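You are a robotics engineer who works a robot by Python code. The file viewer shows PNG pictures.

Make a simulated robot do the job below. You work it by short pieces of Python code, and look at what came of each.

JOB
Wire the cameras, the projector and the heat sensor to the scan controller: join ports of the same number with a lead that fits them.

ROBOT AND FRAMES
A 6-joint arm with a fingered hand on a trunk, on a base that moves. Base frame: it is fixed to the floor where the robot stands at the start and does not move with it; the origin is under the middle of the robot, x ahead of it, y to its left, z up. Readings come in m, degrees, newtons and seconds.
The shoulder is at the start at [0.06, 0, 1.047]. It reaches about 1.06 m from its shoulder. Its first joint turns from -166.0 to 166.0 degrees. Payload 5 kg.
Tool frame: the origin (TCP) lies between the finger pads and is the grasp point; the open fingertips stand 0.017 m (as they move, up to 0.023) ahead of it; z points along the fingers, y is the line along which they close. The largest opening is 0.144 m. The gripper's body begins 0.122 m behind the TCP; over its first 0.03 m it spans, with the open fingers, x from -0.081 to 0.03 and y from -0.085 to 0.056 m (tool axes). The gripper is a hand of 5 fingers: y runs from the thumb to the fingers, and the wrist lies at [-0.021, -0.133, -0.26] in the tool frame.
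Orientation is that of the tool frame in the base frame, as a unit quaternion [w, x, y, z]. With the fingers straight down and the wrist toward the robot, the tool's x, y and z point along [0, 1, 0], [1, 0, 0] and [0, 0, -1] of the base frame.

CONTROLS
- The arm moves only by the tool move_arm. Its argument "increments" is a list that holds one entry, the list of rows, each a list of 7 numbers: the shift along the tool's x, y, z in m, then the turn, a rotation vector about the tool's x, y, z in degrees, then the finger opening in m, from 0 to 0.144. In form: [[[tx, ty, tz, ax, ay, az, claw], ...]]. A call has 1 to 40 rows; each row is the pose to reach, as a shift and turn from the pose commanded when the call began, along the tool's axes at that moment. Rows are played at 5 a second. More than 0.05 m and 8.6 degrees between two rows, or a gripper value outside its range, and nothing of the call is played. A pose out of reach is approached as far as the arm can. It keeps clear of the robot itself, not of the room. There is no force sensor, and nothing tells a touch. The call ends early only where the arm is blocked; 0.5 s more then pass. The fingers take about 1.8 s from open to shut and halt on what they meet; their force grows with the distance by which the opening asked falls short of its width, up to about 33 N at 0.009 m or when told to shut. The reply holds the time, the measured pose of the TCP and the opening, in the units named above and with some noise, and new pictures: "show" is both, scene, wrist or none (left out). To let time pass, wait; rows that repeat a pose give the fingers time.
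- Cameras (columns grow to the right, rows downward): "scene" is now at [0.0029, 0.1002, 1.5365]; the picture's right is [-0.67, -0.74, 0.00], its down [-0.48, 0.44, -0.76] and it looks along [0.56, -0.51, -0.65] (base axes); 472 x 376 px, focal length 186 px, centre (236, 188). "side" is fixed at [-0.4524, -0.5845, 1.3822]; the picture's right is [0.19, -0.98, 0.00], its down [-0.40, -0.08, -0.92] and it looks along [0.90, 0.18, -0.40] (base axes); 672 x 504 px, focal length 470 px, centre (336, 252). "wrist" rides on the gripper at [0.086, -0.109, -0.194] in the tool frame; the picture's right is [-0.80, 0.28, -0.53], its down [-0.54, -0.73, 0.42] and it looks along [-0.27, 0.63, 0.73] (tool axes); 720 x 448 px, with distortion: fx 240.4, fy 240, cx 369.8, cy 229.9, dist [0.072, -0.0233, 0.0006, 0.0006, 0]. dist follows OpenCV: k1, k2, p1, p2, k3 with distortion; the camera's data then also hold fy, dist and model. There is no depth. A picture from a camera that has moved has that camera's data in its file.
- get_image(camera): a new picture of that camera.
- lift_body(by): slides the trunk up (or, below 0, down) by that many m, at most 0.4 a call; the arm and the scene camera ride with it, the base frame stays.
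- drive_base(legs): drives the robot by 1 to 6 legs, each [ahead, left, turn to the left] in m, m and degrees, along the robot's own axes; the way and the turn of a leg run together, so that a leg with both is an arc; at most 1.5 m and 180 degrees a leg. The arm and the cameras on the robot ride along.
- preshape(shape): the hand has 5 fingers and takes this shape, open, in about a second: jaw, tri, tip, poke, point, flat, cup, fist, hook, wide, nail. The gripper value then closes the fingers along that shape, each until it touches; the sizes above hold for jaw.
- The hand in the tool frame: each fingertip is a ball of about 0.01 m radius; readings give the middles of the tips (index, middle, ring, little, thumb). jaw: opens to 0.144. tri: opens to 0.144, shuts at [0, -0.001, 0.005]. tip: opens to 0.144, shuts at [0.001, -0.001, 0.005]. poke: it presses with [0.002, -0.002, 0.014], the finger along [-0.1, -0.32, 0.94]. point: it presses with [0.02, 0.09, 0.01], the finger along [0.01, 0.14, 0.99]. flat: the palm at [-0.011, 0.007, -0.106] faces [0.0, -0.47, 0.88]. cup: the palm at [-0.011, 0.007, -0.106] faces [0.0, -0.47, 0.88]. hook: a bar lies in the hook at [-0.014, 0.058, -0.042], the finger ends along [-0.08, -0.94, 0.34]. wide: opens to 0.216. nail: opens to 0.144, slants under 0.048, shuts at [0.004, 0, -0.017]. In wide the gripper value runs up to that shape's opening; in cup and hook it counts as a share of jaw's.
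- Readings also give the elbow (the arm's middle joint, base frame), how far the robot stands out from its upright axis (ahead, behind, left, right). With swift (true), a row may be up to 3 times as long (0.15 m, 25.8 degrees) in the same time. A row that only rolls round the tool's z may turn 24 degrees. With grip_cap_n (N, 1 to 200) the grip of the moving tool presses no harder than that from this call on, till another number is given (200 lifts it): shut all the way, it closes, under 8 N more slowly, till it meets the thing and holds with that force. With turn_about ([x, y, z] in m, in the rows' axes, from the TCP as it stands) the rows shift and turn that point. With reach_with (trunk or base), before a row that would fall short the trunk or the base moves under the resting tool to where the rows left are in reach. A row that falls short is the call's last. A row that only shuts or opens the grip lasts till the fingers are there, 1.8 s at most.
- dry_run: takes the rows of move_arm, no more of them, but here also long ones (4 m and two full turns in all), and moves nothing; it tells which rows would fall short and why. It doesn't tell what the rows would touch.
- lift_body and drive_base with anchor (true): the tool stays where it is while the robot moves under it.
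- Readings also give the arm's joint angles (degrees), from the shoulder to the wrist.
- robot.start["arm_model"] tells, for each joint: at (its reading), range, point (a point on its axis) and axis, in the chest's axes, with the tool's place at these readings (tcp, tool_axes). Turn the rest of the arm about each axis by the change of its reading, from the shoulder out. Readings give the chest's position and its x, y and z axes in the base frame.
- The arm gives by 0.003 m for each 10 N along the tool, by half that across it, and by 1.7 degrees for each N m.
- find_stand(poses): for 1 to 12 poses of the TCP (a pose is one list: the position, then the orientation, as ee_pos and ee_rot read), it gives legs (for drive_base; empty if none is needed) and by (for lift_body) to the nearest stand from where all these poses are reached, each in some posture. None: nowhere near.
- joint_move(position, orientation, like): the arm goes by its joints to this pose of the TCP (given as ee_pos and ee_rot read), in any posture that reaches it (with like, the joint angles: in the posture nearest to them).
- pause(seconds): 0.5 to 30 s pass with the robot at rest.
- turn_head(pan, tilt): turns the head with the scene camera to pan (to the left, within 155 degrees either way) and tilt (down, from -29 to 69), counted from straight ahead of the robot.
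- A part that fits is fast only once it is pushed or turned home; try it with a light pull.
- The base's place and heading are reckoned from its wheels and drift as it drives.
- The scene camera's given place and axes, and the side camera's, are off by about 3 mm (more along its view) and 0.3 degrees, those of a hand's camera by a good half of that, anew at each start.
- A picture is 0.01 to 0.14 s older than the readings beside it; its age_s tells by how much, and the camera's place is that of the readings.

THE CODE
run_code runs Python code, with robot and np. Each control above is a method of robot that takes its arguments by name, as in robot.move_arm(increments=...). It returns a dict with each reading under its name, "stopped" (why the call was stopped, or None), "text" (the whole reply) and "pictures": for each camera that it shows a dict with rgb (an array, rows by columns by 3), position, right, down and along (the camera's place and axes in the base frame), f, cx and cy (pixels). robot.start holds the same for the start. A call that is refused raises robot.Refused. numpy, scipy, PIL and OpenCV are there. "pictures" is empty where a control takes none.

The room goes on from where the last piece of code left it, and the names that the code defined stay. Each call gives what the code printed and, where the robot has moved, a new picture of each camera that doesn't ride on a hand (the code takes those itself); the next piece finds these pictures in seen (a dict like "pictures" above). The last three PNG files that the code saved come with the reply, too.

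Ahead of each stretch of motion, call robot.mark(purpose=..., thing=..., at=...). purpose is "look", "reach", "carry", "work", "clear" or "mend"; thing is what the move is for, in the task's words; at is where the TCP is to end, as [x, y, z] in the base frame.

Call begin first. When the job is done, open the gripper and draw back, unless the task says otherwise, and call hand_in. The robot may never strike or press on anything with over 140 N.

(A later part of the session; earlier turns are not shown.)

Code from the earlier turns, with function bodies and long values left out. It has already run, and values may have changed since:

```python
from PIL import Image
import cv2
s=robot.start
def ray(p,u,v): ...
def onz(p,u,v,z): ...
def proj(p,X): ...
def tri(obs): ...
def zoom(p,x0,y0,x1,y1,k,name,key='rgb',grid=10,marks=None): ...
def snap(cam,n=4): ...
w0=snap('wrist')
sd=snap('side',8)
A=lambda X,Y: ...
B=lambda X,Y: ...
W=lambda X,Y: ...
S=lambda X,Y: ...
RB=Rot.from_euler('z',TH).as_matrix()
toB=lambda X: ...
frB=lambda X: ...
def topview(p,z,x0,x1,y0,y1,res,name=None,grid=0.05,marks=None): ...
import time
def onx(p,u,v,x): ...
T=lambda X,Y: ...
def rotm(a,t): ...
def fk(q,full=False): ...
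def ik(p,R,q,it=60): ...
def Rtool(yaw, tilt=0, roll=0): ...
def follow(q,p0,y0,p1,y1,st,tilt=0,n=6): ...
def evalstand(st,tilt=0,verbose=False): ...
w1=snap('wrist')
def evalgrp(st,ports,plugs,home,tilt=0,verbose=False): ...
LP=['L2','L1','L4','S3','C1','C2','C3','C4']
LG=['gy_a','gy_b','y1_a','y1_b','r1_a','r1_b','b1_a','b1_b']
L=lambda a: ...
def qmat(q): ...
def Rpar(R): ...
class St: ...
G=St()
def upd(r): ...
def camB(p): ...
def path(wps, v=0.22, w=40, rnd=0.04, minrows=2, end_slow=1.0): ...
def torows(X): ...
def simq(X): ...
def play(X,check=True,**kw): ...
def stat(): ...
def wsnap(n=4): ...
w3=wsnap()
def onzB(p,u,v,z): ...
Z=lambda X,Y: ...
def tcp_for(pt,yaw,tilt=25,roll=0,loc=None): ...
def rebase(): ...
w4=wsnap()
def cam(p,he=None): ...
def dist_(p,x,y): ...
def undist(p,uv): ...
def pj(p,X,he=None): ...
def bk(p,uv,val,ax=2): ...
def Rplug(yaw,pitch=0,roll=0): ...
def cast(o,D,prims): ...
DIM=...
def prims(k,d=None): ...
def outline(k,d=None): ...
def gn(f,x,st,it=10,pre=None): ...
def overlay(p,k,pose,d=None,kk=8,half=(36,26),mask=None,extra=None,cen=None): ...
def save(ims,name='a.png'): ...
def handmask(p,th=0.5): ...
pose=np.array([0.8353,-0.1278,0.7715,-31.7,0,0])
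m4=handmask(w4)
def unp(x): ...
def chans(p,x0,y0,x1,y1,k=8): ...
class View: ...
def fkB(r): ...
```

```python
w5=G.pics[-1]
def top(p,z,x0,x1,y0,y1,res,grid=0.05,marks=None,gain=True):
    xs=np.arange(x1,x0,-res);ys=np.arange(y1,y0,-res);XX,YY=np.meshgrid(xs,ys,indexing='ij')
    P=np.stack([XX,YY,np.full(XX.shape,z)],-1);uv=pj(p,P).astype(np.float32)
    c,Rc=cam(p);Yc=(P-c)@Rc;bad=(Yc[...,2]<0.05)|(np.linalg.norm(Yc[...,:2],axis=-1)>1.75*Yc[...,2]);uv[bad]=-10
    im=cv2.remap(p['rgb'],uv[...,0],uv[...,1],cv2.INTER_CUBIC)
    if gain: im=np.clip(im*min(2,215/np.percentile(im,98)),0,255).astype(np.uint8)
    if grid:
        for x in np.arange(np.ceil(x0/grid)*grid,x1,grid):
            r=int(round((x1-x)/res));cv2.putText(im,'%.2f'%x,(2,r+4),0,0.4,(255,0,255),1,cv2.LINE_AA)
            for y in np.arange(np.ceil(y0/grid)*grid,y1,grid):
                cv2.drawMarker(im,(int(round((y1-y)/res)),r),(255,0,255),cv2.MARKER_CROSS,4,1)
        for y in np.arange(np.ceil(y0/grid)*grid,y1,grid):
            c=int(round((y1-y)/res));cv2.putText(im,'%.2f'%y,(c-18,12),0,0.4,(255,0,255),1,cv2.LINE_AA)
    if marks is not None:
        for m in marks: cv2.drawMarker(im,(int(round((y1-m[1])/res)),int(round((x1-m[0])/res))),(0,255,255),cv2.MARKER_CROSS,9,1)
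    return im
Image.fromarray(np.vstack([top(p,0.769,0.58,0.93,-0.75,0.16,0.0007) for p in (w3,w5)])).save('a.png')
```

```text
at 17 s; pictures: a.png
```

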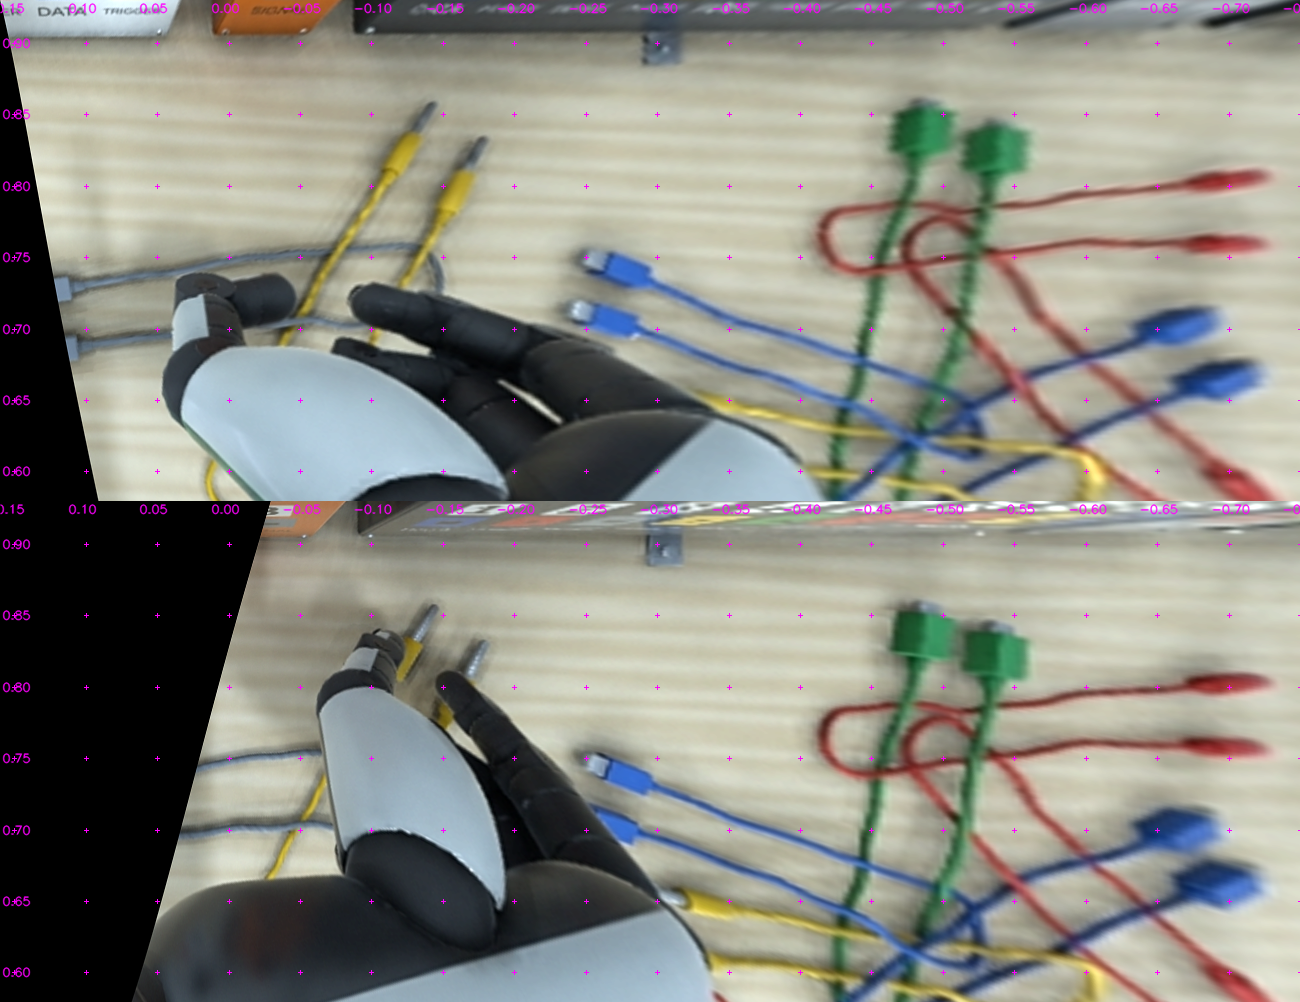

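```python
MP=np.array([0.0864,-0.1086,-0.1945])
M_=np.array([[-0.7965,0.2833,-0.5342],[-0.5420,-0.7261,0.4230],[-0.2680,0.6265,0.7319]]).T;U,_,Vt=np.linalg.svd(M_);MR=U@Vt
def tcpof(p):
    c,Rc=camB(p);U,_,Vt=np.linalg.svd(Rc);R=U@Vt@MR.T
    return c-R@MP,R
def look(n=3):
    p=wsnap(n);G.mp,G.mR=tcpof(p);G.mpar=Rpar(G.mR);G.mpar[0]+=360*np.round((G.cpar[0]-G.mpar[0])/360);G.w=p
    return p
def st2():
    print('t',G.r['t'],'tcp',G.mp,G.mpar.round(2),'dev mm',((G.mp-G.cp)*1000).round(1),(G.mpar-G.cpar).round(2),'open',G.open,'tips',(G.tips.ravel()*1000).round(1))
def setoff(): G.off=np.r_[G.mp-G.cp,G.mpar-G.cpar]
def wp(p,par,op): return [*(np.r_[p,par]-G.off),op]
look();st2();setoff()
print(pj(G.w,G.mp+G.tips@G.mR.T))
p=tcp_for([0.8163,-0.1200,0.7735],-31.8)
play(path([wp(p,[-31.8,25,0],0.026)],v=0.05));look();st2()
zoom(G.w,310,240,400,330,8,'a.png')
```

```text
t 16.9 tcp [ 0.8179 -0.1189  0.8047] [-31.75  24.87   0.02] dev mm [ 0.6 -1.1 -1.7] [-0.05 -0.13  0.02] open 0.0224 tips [  1.2  21.8   5.7  -0.3 -23.8   5. ]
[[367.2511 264.0542]
 [354.6234 305.322 ]]
t 18.3 tcp [ 0.8136 -0.1179  0.7784] [-31.67  24.97   0.11] dev mm [ 0.6  0.5 -1.1] [ 0.07 -0.16  0.13] open 0.0224 tips [  1.2  21.8   5.7   0.7 -23.8   4.6]
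at 18 s; pictures: scene, side, a.png
```

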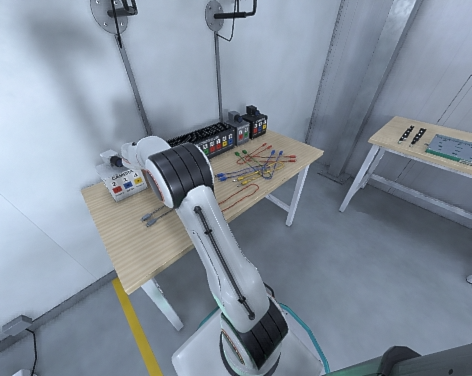

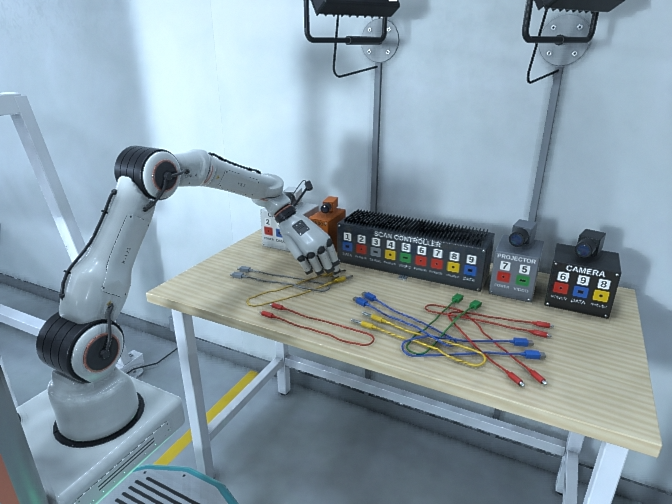

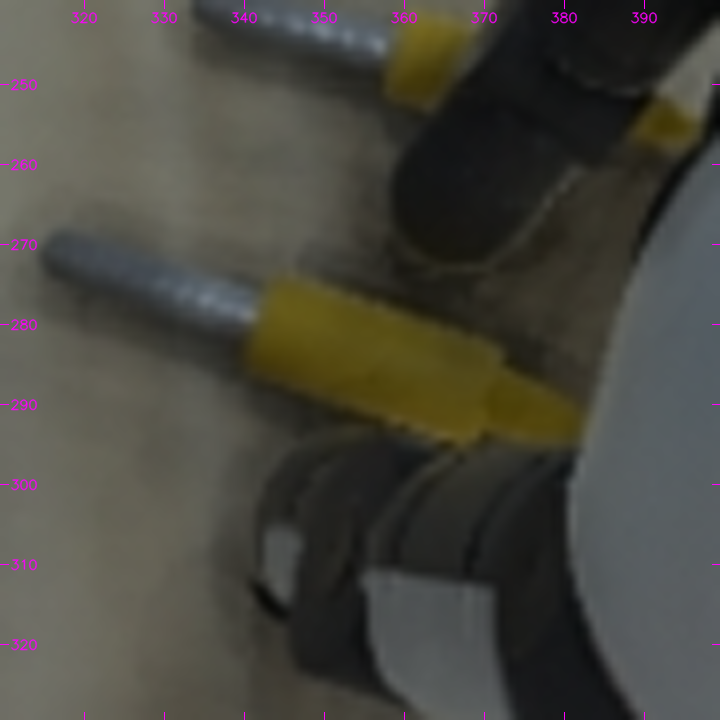

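```python
w6=G.w;m6=handmask(w6)
v=View(w6,'y',pose,m6)
un=lambda x:(np.array([x[0],x[1],0.769,x[2],0,0]),[x[3],x[4],x[4],x[5],x[6],x[6]])
x,sg=gn(lambda x:v.res('y',*un(x)),[0.833,-0.129,-32,0.028,0.003,0.03,0.00625],[4e-4,4e-4,1,4e-4,2e-4,4e-4,2e-4],15,lambda x:v.reweight('y',*un(x)))
print(x,v.rms)
o1=overlay(w6,'y',*un(x),mask=m6)
p=tcp_for([0.8163,-0.1200,0.7712],-31.8)
play(path([wp(p,[-31.8,25,0],0.026)],v=0.05));look();st2()
save([o1,overlay(G.w,'y',*un(x))])
```

```text
[  0.8332  -0.1281 -32.2811   0.0279   0.0028   0.0302   0.0064] 2.82
t 18.9 tcp [ 0.8145 -0.1185  0.7778] [-31.76  24.9    0.11] dev mm [ 1.5 -0.1  0.6] [-0.01 -0.24  0.13] open 0.0261 tips [  1.2  21.8   5.7  -0.1 -24.5   3.8]
at 19 s; pictures: scene, side, a.png
```

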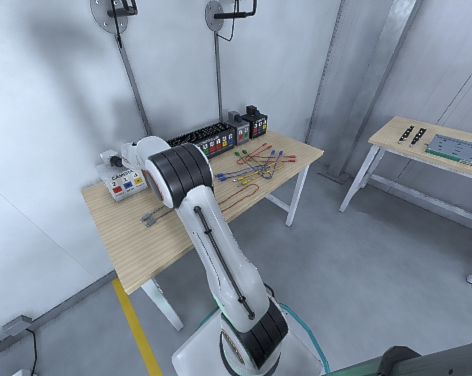

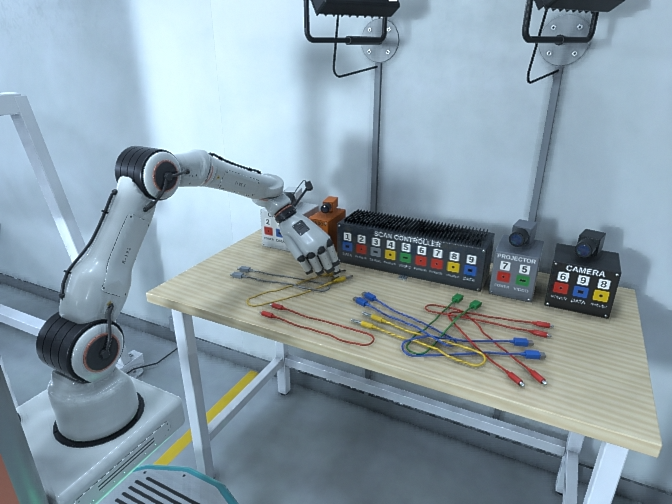

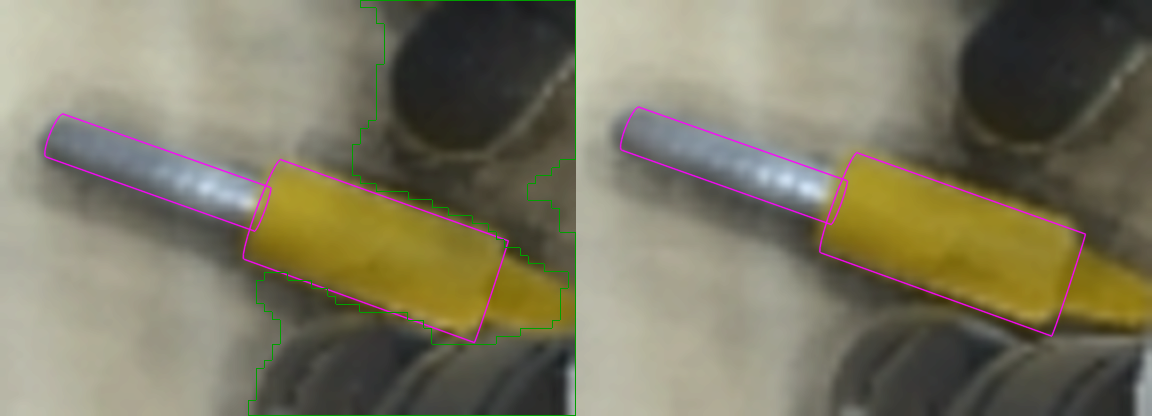

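```python
w7=G.w;DIM['y']=[0.028,0.003,0.003,0.030,0.0064,0.0064]
ps=np.array([0.8332,-0.1281,0.769,-32.28,0,0])
save([overlay(w,'y',ps,half=(30,22),kk=7) for w in (w3,w5,w6,w7)])
for w in (w3,w4,w5,w6,w7):
    out=[]
    for p0,xm in [(ps,-0.008),(np.array([0.8088,-0.1651,0.769,-27,0,0]),-0.002)]:
        v=View(w,'y',p0,None if w is w3 else handmask(w,0.42),xmin=None if w is w3 else xm,pad=3)
        un=lambda x:(np.array([x[0],x[1],0.769,x[2],0,0]),)
        x,sg=gn(lambda x:v.res('y',*un(x)),p0[[0,1,3]],[4e-4,4e-4,1],10,lambda x:v.reweight('y',*un(x)));out+=[x,v.rms]
    print(*out,tcpof(w)[0],w['ee'][0])
```

```text
[  0.8336  -0.128  -31.66  ] 2.42 [  0.8077  -0.1648 -27.3809] 2.14 [ 0.7287 -0.0013  0.8707] [ 0.7277 -0.0012  0.8704]
[  0.8324  -0.1299 -32.841 ] 3.89 [  0.8059  -0.1668 -27.0239] 1.54 [ 0.8177 -0.1184  0.8043] [ 0.819  -0.1175  0.8033]
[  0.8324  -0.1298 -32.3467] 4.11 [  0.8061  -0.1673 -25.7729] 1.51 [ 0.8179 -0.1189  0.8047] [ 0.8197 -0.1185  0.8038]
[  0.8332  -0.128  -33.085 ] 2.04 [  0.8072  -0.1644 -30.0723] 1.7 [ 0.8136 -0.1179  0.7784] [ 0.8141 -0.1183  0.7785]
[  0.8335  -0.1286 -33.5087] 2.17 [  0.8075  -0.165  -29.4628] 1.69 [ 0.8145 -0.1185  0.7778] [ 0.8154 -0.1181  0.7769]
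at 19 s; pictures: a.png
```

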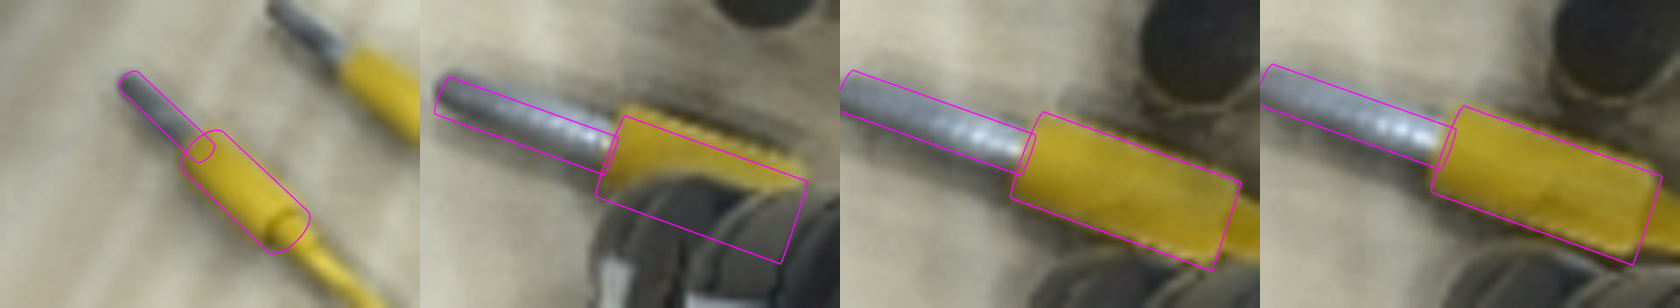

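```python
robot.mark(purpose='reach',thing='yellow lead, first plug',at=L(frB(G.cp)))
play([np.r_[G.cp,G.cpar,0.0]],grip_cap_n=22);look();st2()
w8=G.w
save([overlay(w7,'y',ps,cen=(352,283),half=(44,30)),overlay(w8,'y',ps,cen=(352,283),half=(44,30))])
```

```text
t 19.6 tcp [ 0.8162 -0.1172  0.7798] [-31.67  24.94   0.37] dev mm [3.2 1.2 2.6] [ 0.08 -0.19  0.39] open 0.0081 tips [  1.2  13.    6.2   1.1 -20.4   5.4]
at 20 s; pictures: scene, side, a.png
```

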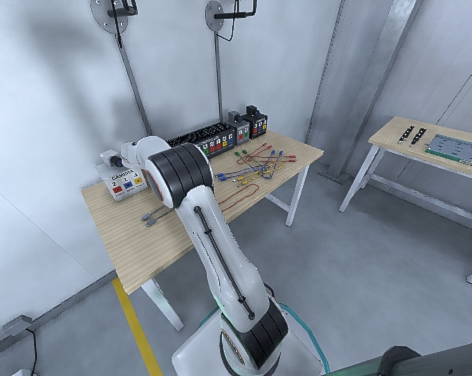

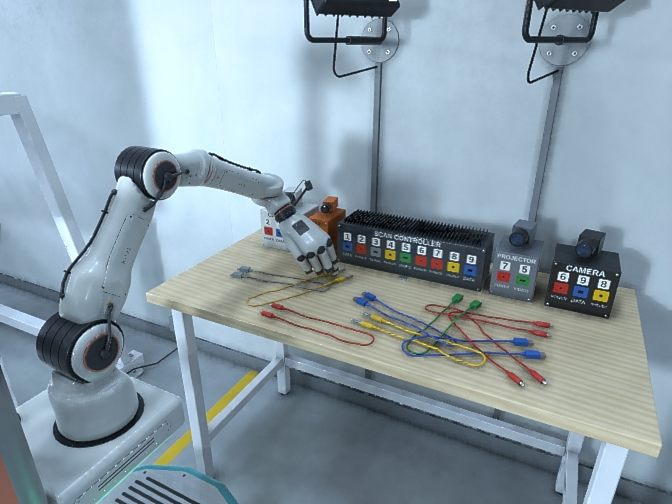

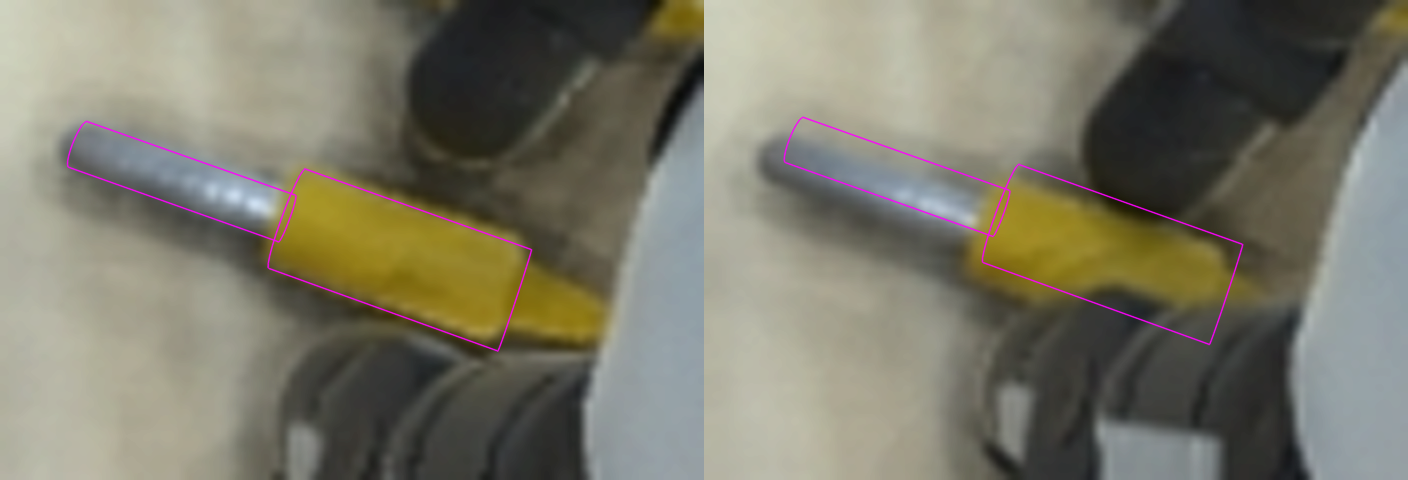

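```python
robot.mark(purpose='carry',thing='yellow lead, first plug to camera port 4',at=L(frB([0.85,0.079,0.826])))
play(path([[*(G.cp+[-0.005,0.003,0.045]),*G.cpar,0.0]],v=0.08));look();st2()
w9=G.w
save([overlay(w,'y',ps,cen=(352,283),half=(44,30)) for w in (w8,w9)])
sd9=snap('side');zoom(sd9,290,220,370,300,8,'b.png')
```

```text
t 21.4 tcp [ 0.8087 -0.1161  0.8205] [-31.78  24.91   0.01] dev mm [ 0.7 -0.7 -1.7] [-0.03 -0.22  0.03] open 0.0 tips [  2.7   4.3   5.5  -0.3 -11.3   3.2]
at 21 s; pictures: scene, side, a.png, b.png
```

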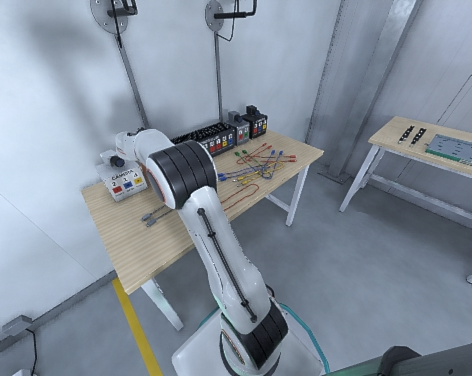

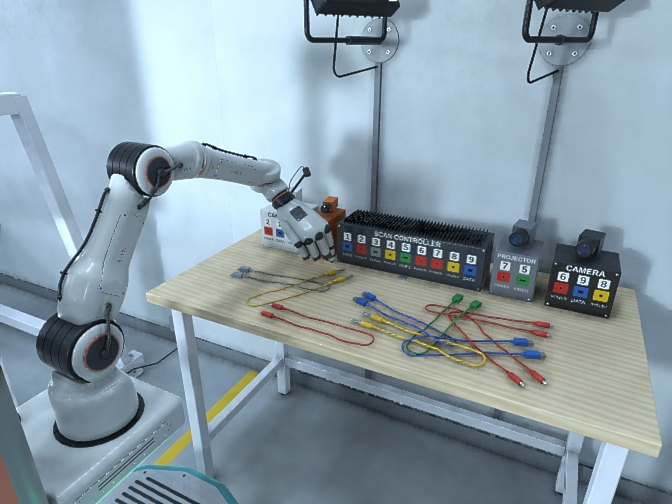

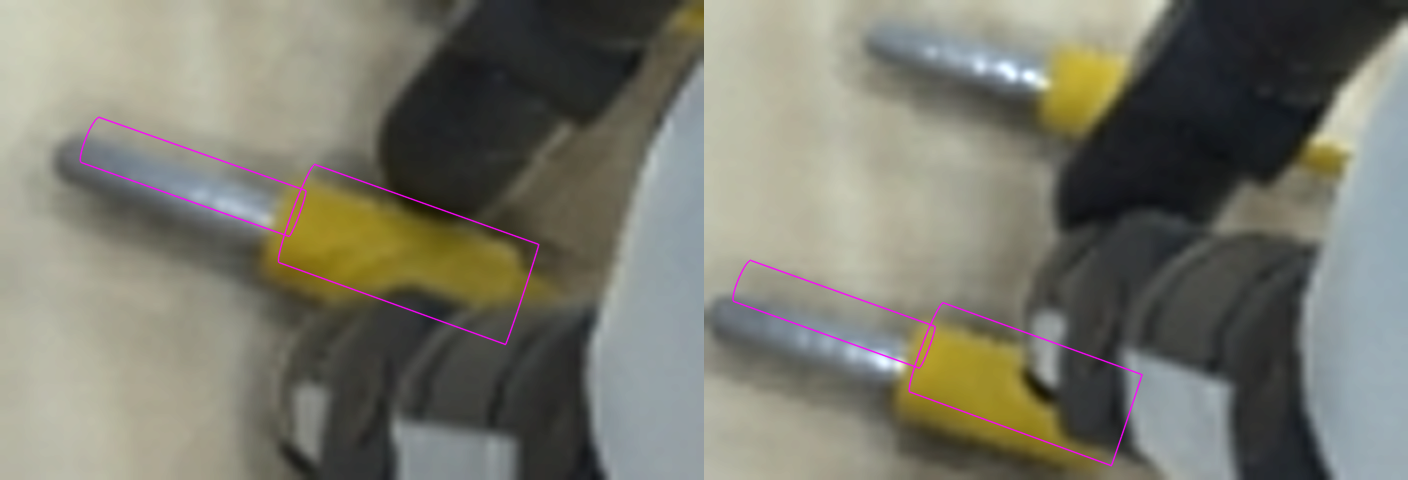

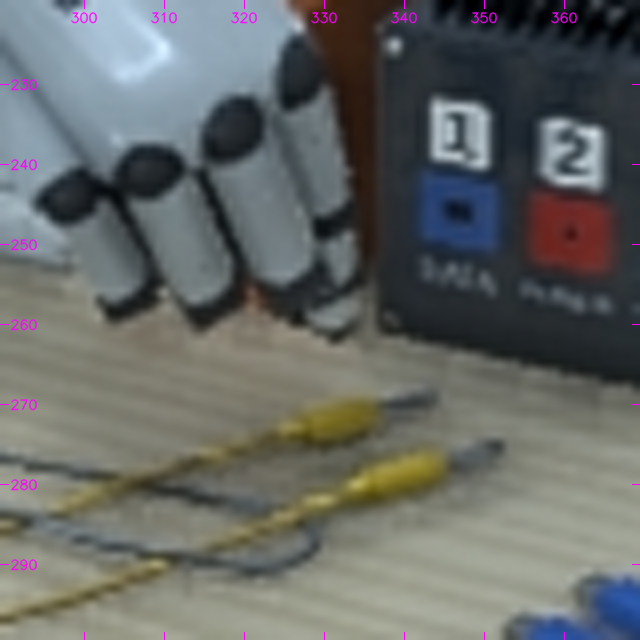

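```python
def bright(z,g=3.0): return (255*np.clip(z/255.*g,0,1)**0.8).astype(np.uint8)
a=bright(zoom(w3,330,215,420,365,7,None),2.6);b=bright(zoom(w9,330,215,420,365,7,None),2.6)
save([a,b],'a.png')
save([bright(zoom(w1,300,330,400,410,8,None),1.5),bright(zoom(w1,360,180,460,260,8,None),2.2)],'b.png')
print(pj(w3,tcpof(w3)[0]+w3['tips']@tcpof(w3)[1].T))
```

```text
[[377.2685 255.0889]
 [364.7934 298.6518]]
at 21 s; pictures: a.png, b.png
```

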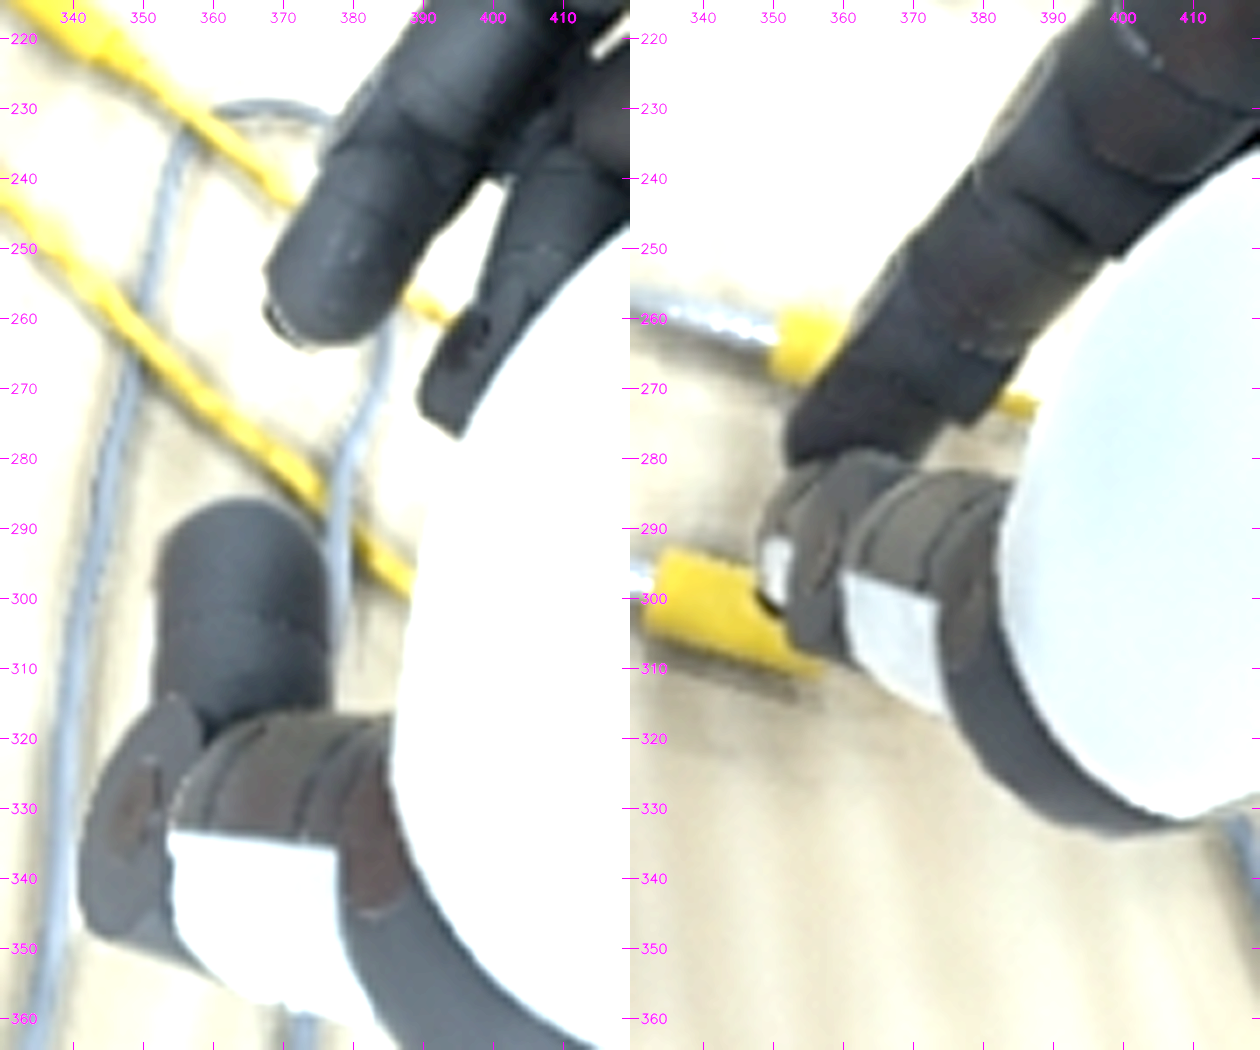

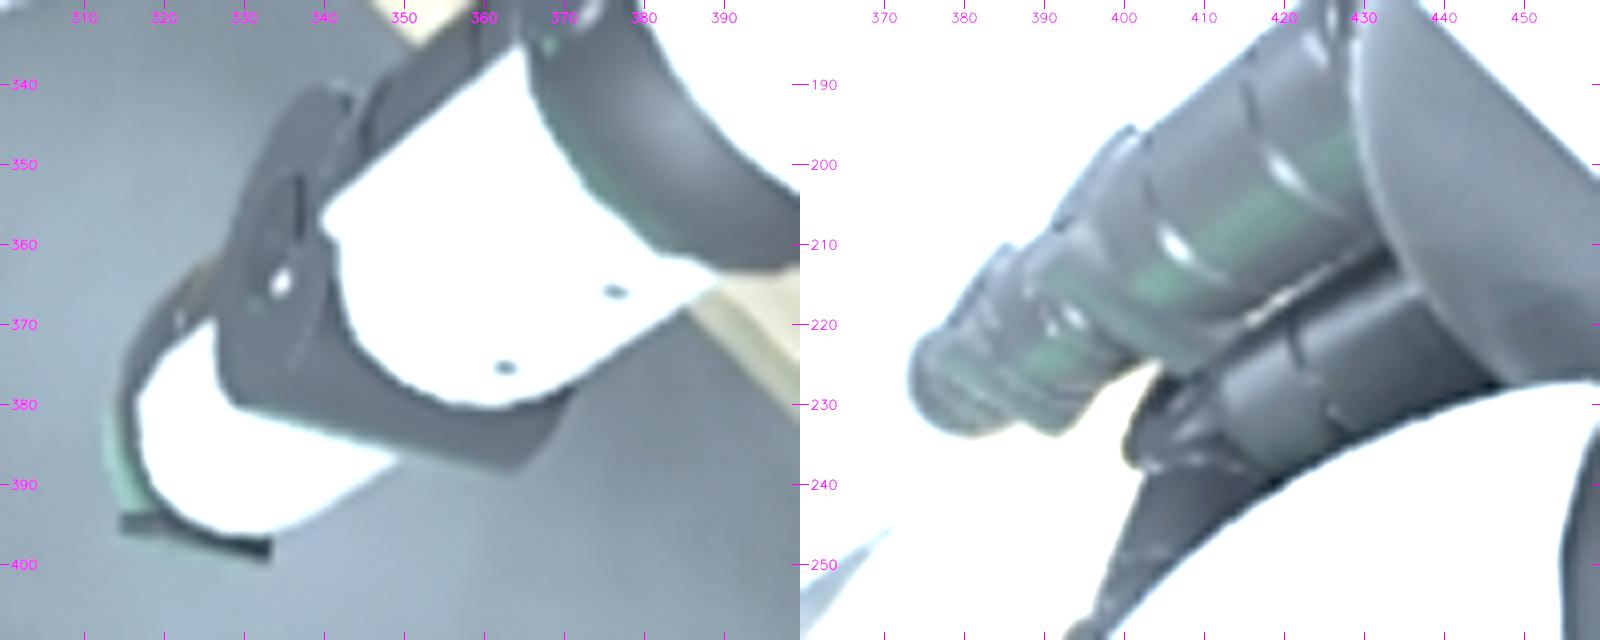

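```python
c=toB(G.r['chest position']);print(c)
for z in [0.86,0.95,1.02]:
    print(z,*evalgrp((c[0],c[1],0,z),LP,LG,np.array([0.78,-0.05,0.9]),0))
evalgrp((c[0],c[1],0,0.95),['L2','L4','C2','C4'],['y1_a','y1_b','r1_a','r1_b'],np.array([0.78,-0.05,0.9]),0,True)
# lens housings: triangulate from side and wrist
def triB(obs):
    A_=np.zeros((3,3));b=np.zeros(3);R=[]
    for p,u,v in obs:
        o,Rc=cam(p);d=Rc@undist(p,[u,v]);d/=np.linalg.norm(d);M=np.eye(3)-np.outer(d,d);A_+=M;b+=M@o;R.append((o,M))
    X=np.linalg.solve(A_,b);return X,[round(float(np.linalg.norm(M@(X-o)))*1000,1) for o,M in R]
print('sensor lens',triB([(sd,*A(700,200)),(w3,143,170)]))
print('sensor housing top front right',triB([(sd,*A(755,155)),(w3,109,140)]))
print('sensor top right corner',triB([(sd,*A(722,288)),(w3,210,183)]))
print('L top right corner',triB([(sd,*A(523,257)),(w3,129,264)]))
print('S3',triB([(sd,*A(652,425)),(w3,214.7,245.8)]),'L4',triB([(sd,*A(468,389)),(w3,150,329)]),'L1',triB([(sd,*A(386,372)),(w3,105.3,387.7)]),'C1',triB([(sd,*A(855,464)),(w3,257.3,189.7)]))
print(bk(sd,A(500,85),0.96,0),bk(sd,A(410,82),0.96,0),bk(sd,A(540,57),1.0,0))
```

```text
[0.1119 0.0841 0.858 ]
0.86 ['L2', 'C4'] 0.002 2.0 140.0
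0.95 [] 0.017 34.0 146.0
1.02 ['gy_b', 'r1_b'] 0.005 40.0 147.0
home [ -0.  25.   0.  83. -65.  90.  75.] 2.21865530559325e-05
L2 [-17.  62.   0.  34. -75. 118.  67.] 0.0001 0.034
L4 [-10.  55.   0.  47. -70. 106.  71.] 0.0 0.052
C2 [  9.  54.   0.  48. -64.  90.  63.] 0.0 0.056
C4 [ 16.  60.   0.  36. -63.  89.  55.] 0.0001 0.041
y1_a [  6.  56.   0.  51. -69. 114.  86.] 0.0 0.056
y1_b [  9.  47.   0.  67. -65.  98.  89.] 0.0 0.077
r1_a [ 30.  -4.   0. 140.  53.  19. -81.] 0.0001 0.021
r1_b [ 36.  -9.   0. 146.  54.  25. -92.] 0.0001 0.025
sensor lens (array([ 0.9389, -0.0292,  0.9193]), [1.3, 1.3])
sensor housing top front right (array([ 0.9692, -0.0409,  0.9328]), [1.5, 1.5])
sensor top right corner (array([ 0.9079, -0.0562,  0.8928]), [1.3, 1.3])
L top right corner (array([0.9069, 0.0427, 0.8924]), [0.2, 0.2])
S3 (array([ 0.9058, -0.0224,  0.8244]), [0.0, 0.0]) L4 (array([0.9041, 0.0718, 0.8256]), [0.6, 0.6]) L1 (array([0.904 , 0.1163, 0.8258]), [0.4, 0.4]) C1 (array([ 0.9063, -0.1224,  0.8247]), [0.2, 0.2])
[0.96   0.0844 0.9521] [0.96   0.1332 0.947 ] [1.     0.0869 0.9547]
at 21 s; pictures: none, as the robot has not moved
```

```python
robot.mark(purpose='mend',thing='yellow lead, first plug',at=L(frB([0.813,-0.116,0.765])))
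r=robot.lift_body(by=0.09);upd(r);G.cp[2]+=0.09
r=robot.preshape(shape='nail');upd(r);G.copen=0.144
look();st2();setoff();w10=G.w
def fitplug(w,k,p0,z,mask=None,xmin=None,pad=3,it=10):
    v=View(w,k,p0,mask,xmin=xmin,pad=pad)
    un=lambda x:np.array([x[0],x[1],z,x[2],0,0])
    x,sg=gn(lambda x:v.res(k,un(x)),np.array(p0)[[0,1,3]],[4e-4,4e-4,1],it,lambda x:v.reweight(k,un(x)))
    return un(x),v.rms
ps,rm=fitplug(w9,'y',np.array([0.8355,-0.1255,0.769,-31,0,0]),0.769,handmask(w9,0.42),xmin=-0.008);print(ps,rm)
NAIL=np.array([0.0035,-0.0007,-0.010])
def grasp_pt(ps,back): return ps[:3]-back*Rplug(ps[3])[:,0]
g=grasp_pt(ps,0.020);g[2]=0.80
p=tcp_for(g,ps[3],0,0,NAIL)
X=path([wp(p+[0,0,0.04],[ps[3],6,0],0.04),wp(p,[ps[3],0,0],0.024)],v=0.15);print(simq(X))
play(X);look();st2()
save([overlay(w9,'y',ps),overlay(G.w,'y',ps)]);zoom(G.w,0,0,720,448,1.5,'w.png',grid=0)
```

```text
t 23.9 tcp [ 0.8086 -0.1158  0.911 ] [-31.8   24.87   0.07] dev mm [ 0.6 -0.4 -1.2] [-0.06 -0.26  0.09] open 0.1328 tips [  0.4  77.4   5.5  -0.8 -77.3   4. ]
[  0.836   -0.1255   0.769  -29.6316   0.       0.    ] 1.62
{'err': np.float64(0.0), 'smin': np.float64(0.069), 'dq': array([0., 3., 0., 3., 1., 2., 4.]), 'q': array([  6.,  49.,   0.,  60., -68., 107.,  86.]), 'lo': array([  2.,  28.,   0.,  60., -72.,  91.,  86.]), 'hi': array([  6.,  49.,   0.,  82., -68., 107., 115.])}
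t 26.8 tcp [ 0.8144 -0.1129  0.7885] [-29.72   0.22   0.09] dev mm [-0.3  1.3 -2.7] [-0.15 -0.04  0.18] open 0.0273 tips [  2.9  22.3 -16.    2.9 -25.2 -17.4]
at 27 s; pictures: scene, side, a.png, w.png
```

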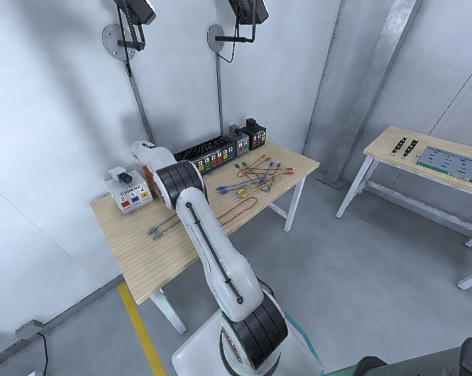

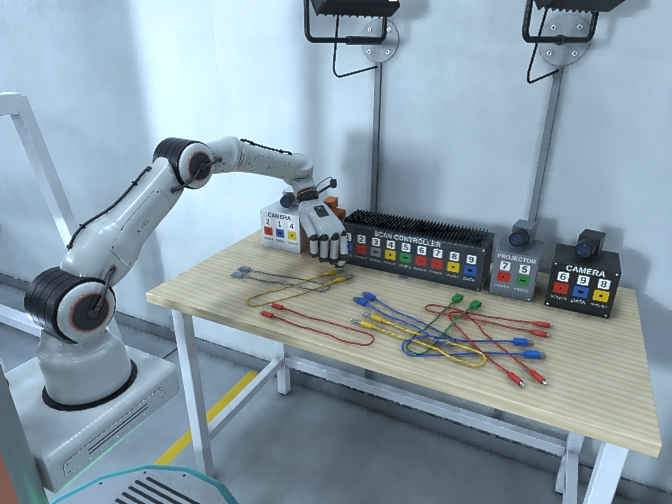

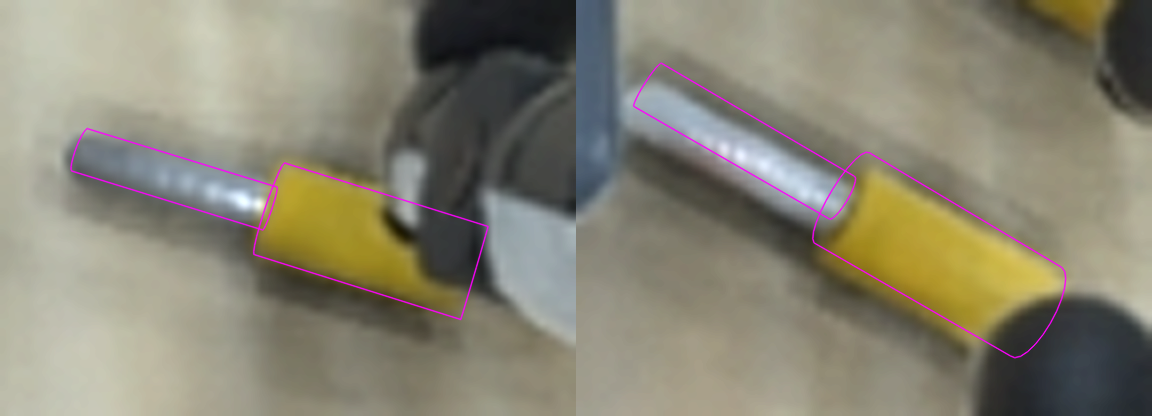

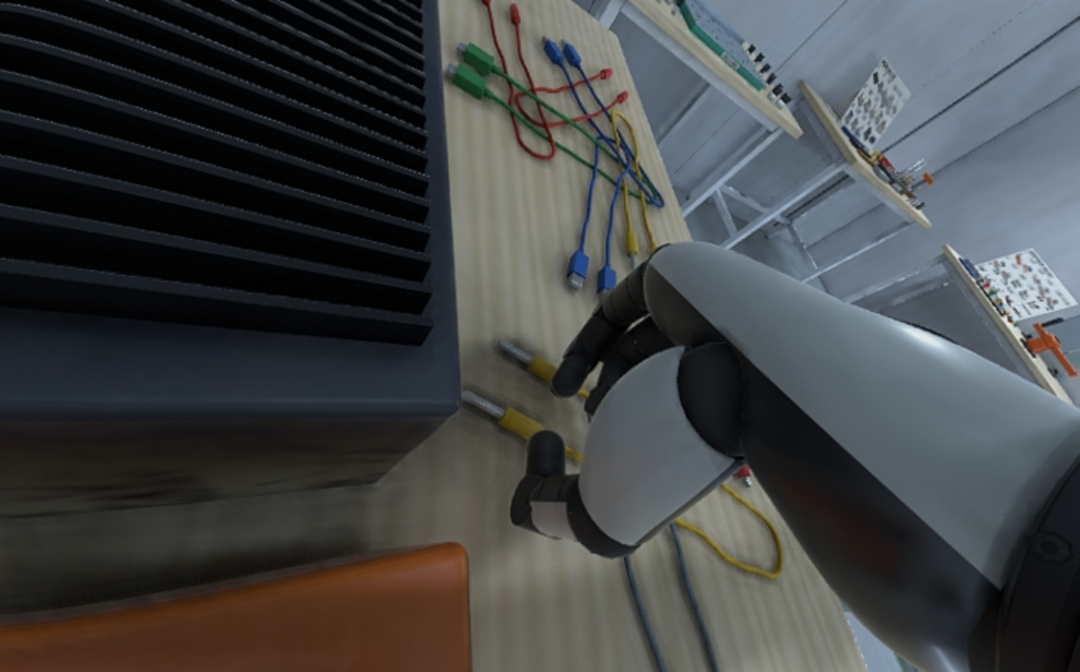

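```python
w11=G.w;setoff()
ps,rm=fitplug(w11,'y',ps,0.769,handmask(w11,0.42),xmin=-0.02);print(ps,rm)
g=grasp_pt(ps,0.020);g[2]=0.7655
p=tcp_for(g,ps[3],0,0,NAIL);print(p)
play(path([wp(p,[ps[3],0,0],0.024)],v=0.05));look();st2();w12=G.w
save([overlay(w12,'y',ps,cen=(358,283),half=(50,45),kk=7)])
sdx=snap('side');zoom(sdx,295,230,375,300,8,'b.png')
```

```text
[  0.8361  -0.1238   0.769  -29.5631   0.       0.    ] 3.36
[ 0.8154 -0.1128  0.7555]
t 28.7 tcp [ 0.8161 -0.1146  0.7586] [-29.6    0.32  -0.25] dev mm [ 0.4 -0.6  0.4] [-0.19  0.28 -0.07] open 0.0237 tips [  3.   21.6 -16.4   3.3 -23.  -18.1]
at 29 s; pictures: scene, side, a.png, b.png
```

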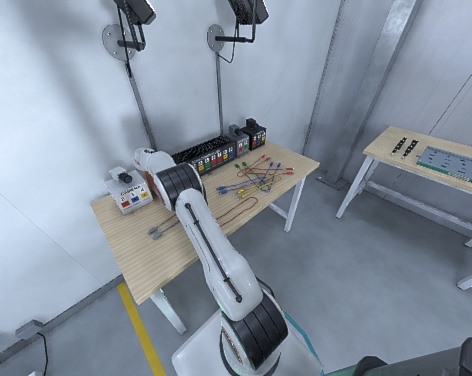

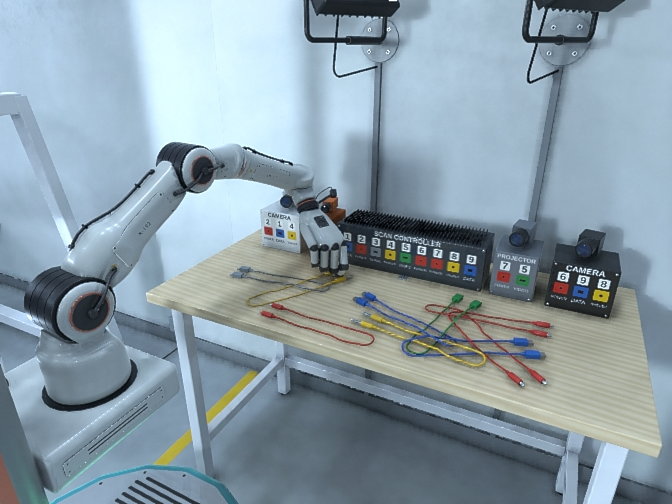

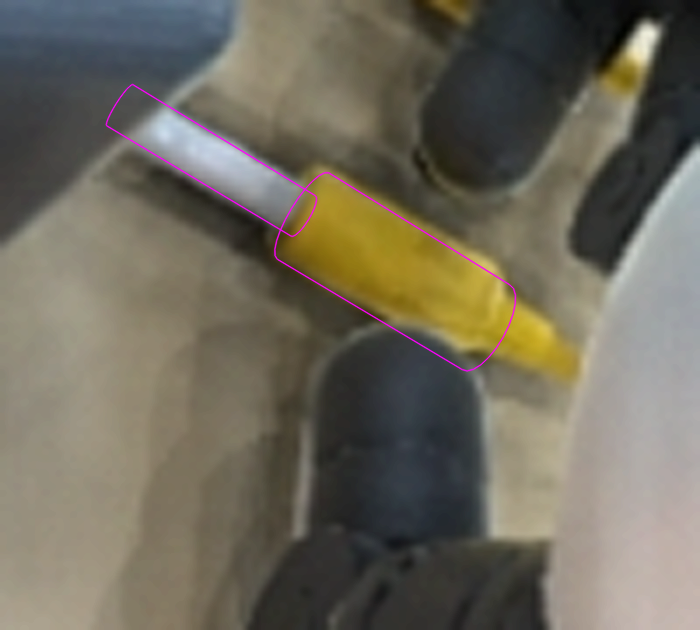

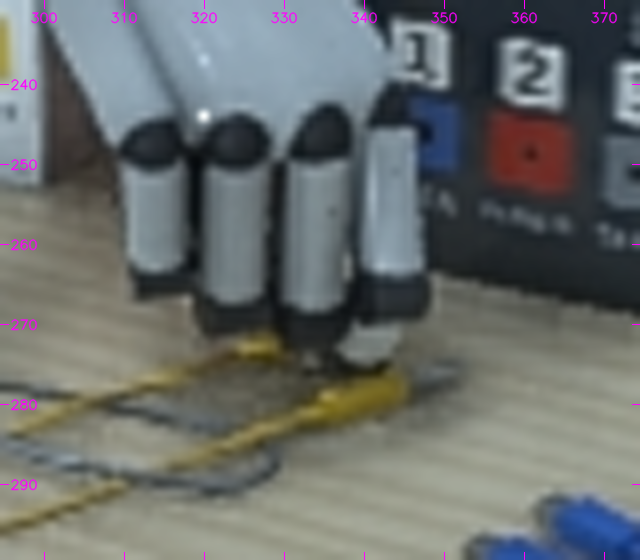

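```python
play([np.r_[G.cp,G.cpar,0.0]],grip_cap_n=5);look();st2();w13=G.w
X=[np.r_[G.cp+[0,0,0.008*i],G.cpar,0.0] for i in range(1,6)]
play(X);look();st2();w14=G.w
save([overlay(w,'y',ps,cen=(358,283),half=(50,45),kk=7) for w in (w13,w14)])
sdx=snap('side');zoom(sdx,295,220,375,300,8,'b.png')
```

```text
t 30.0 tcp [ 0.8163 -0.114   0.7572] [-29.72   0.13   0.01] dev mm [ 0.6  0.  -1. ] [-0.3   0.1   0.18] open 0.0065 tips [  4.6  12.2 -17.    3.1 -15.6 -17.6]
t 31.4 tcp [ 0.8174 -0.1149  0.7973] [-29.57   0.26   0.07] dev mm [ 1.7 -0.9 -0.9] [-0.16  0.22  0.25] open 0.0054 tips [  4.6  12.2 -17.    3.4 -15.  -17.8]
at 31 s; pictures: scene, side, a.png, b.png
```

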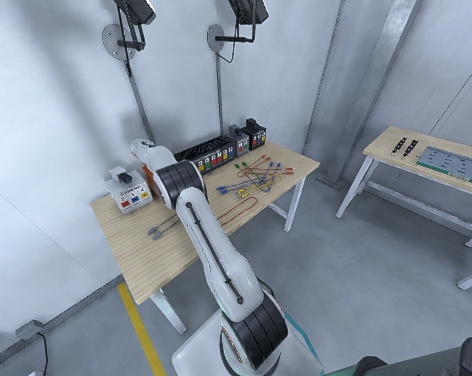

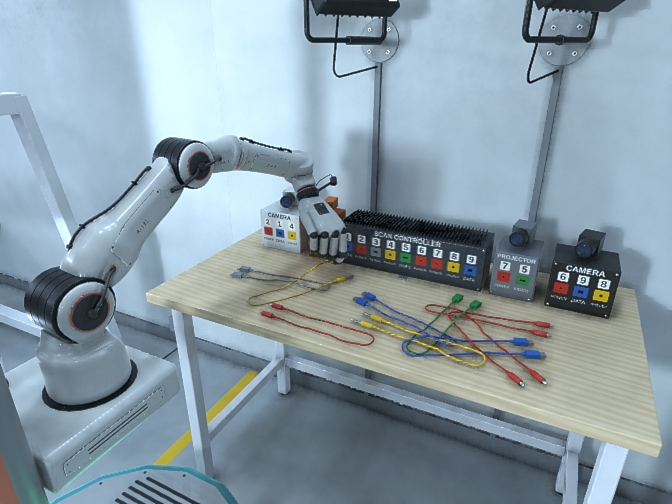

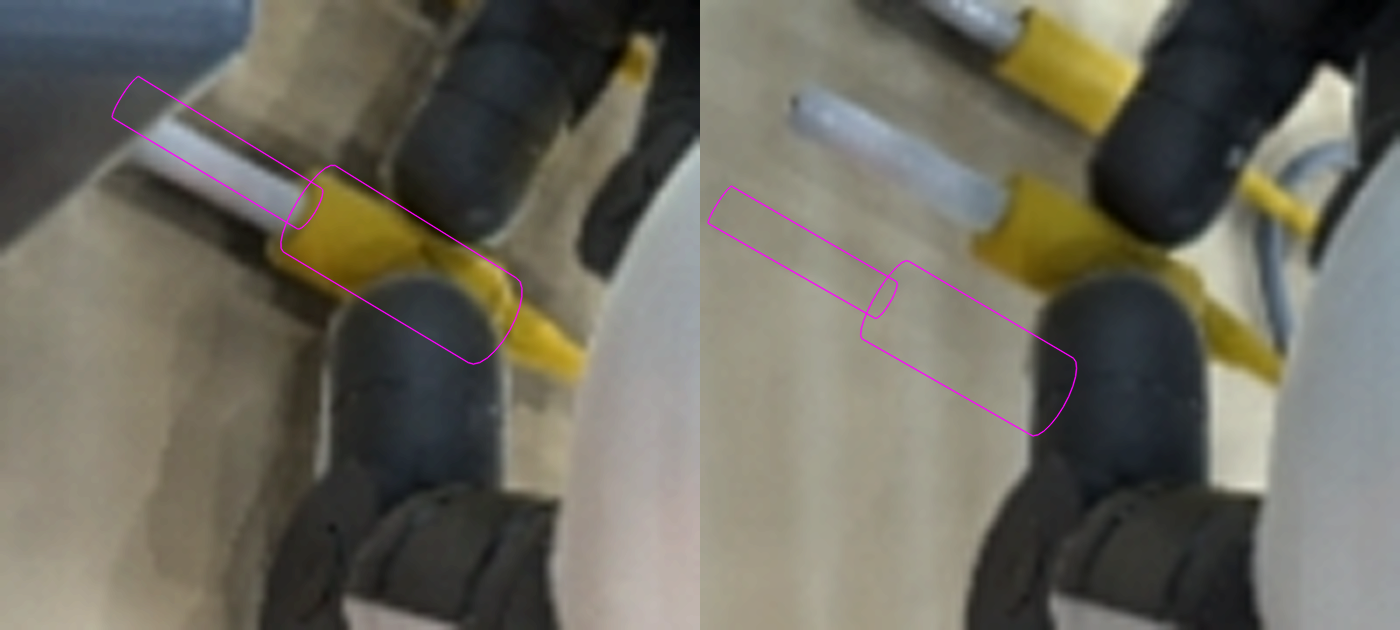

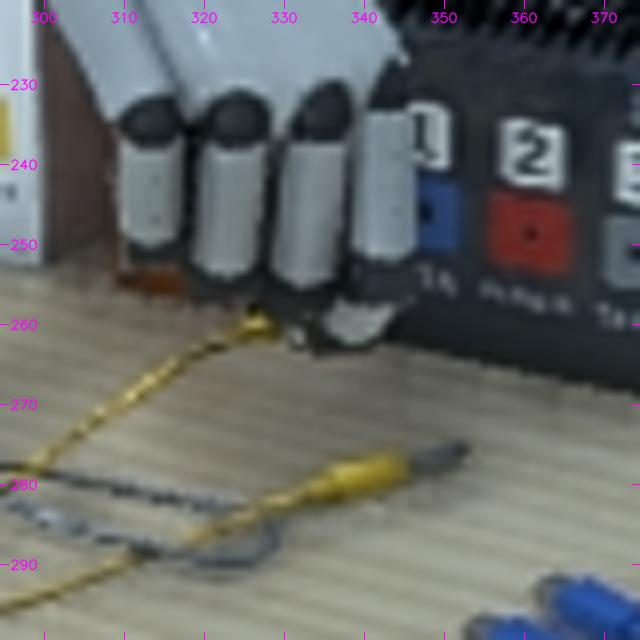

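```python
robot.mark(purpose='carry',thing='yellow lead, first plug to camera port 4',at=L(frB([0.765,0.071,0.812])))
setoff()
X=path([wp([0.775,-0.04,0.83],[-12,0,0],0),wp([0.765,0.071,0.8125],[0,0,0],0)],v=0.15,rnd=0.06);print(simq(X))
play(X,grip_cap_n=18);look();st2();w15=G.w
zoom(w15,0,0,720,448,2,'w.png',grid=20)
save([overlay(w,'y',ps,cen=(358,283),half=(50,45),kk=7) for w in (w14,w15)])
```

```text
{'err': np.float64(0.0001), 'smin': np.float64(0.067), 'dq': array([3., 5., 0., 7., 1., 4., 1.]), 'q': array([-12.,  29.,   0.,  90., -64.,  88.,  91.]), 'lo': array([-12.,  29.,   0.,  59., -68.,  88.,  85.]), 'hi': array([  6.,  49.,   0.,  90., -64., 108.,  91.])}
t 33.8 tcp [0.7634 0.0716 0.812 ] [-0.05 -0.1  -0.27] dev mm [ 0.1 -0.3 -1.4] [-0.2   0.12 -0.02] open 0.0041 tips [  5.2  11.9 -15.8   4.5 -14.2 -18. ]
at 34 s; pictures: scene, side, w.png, a.png
```

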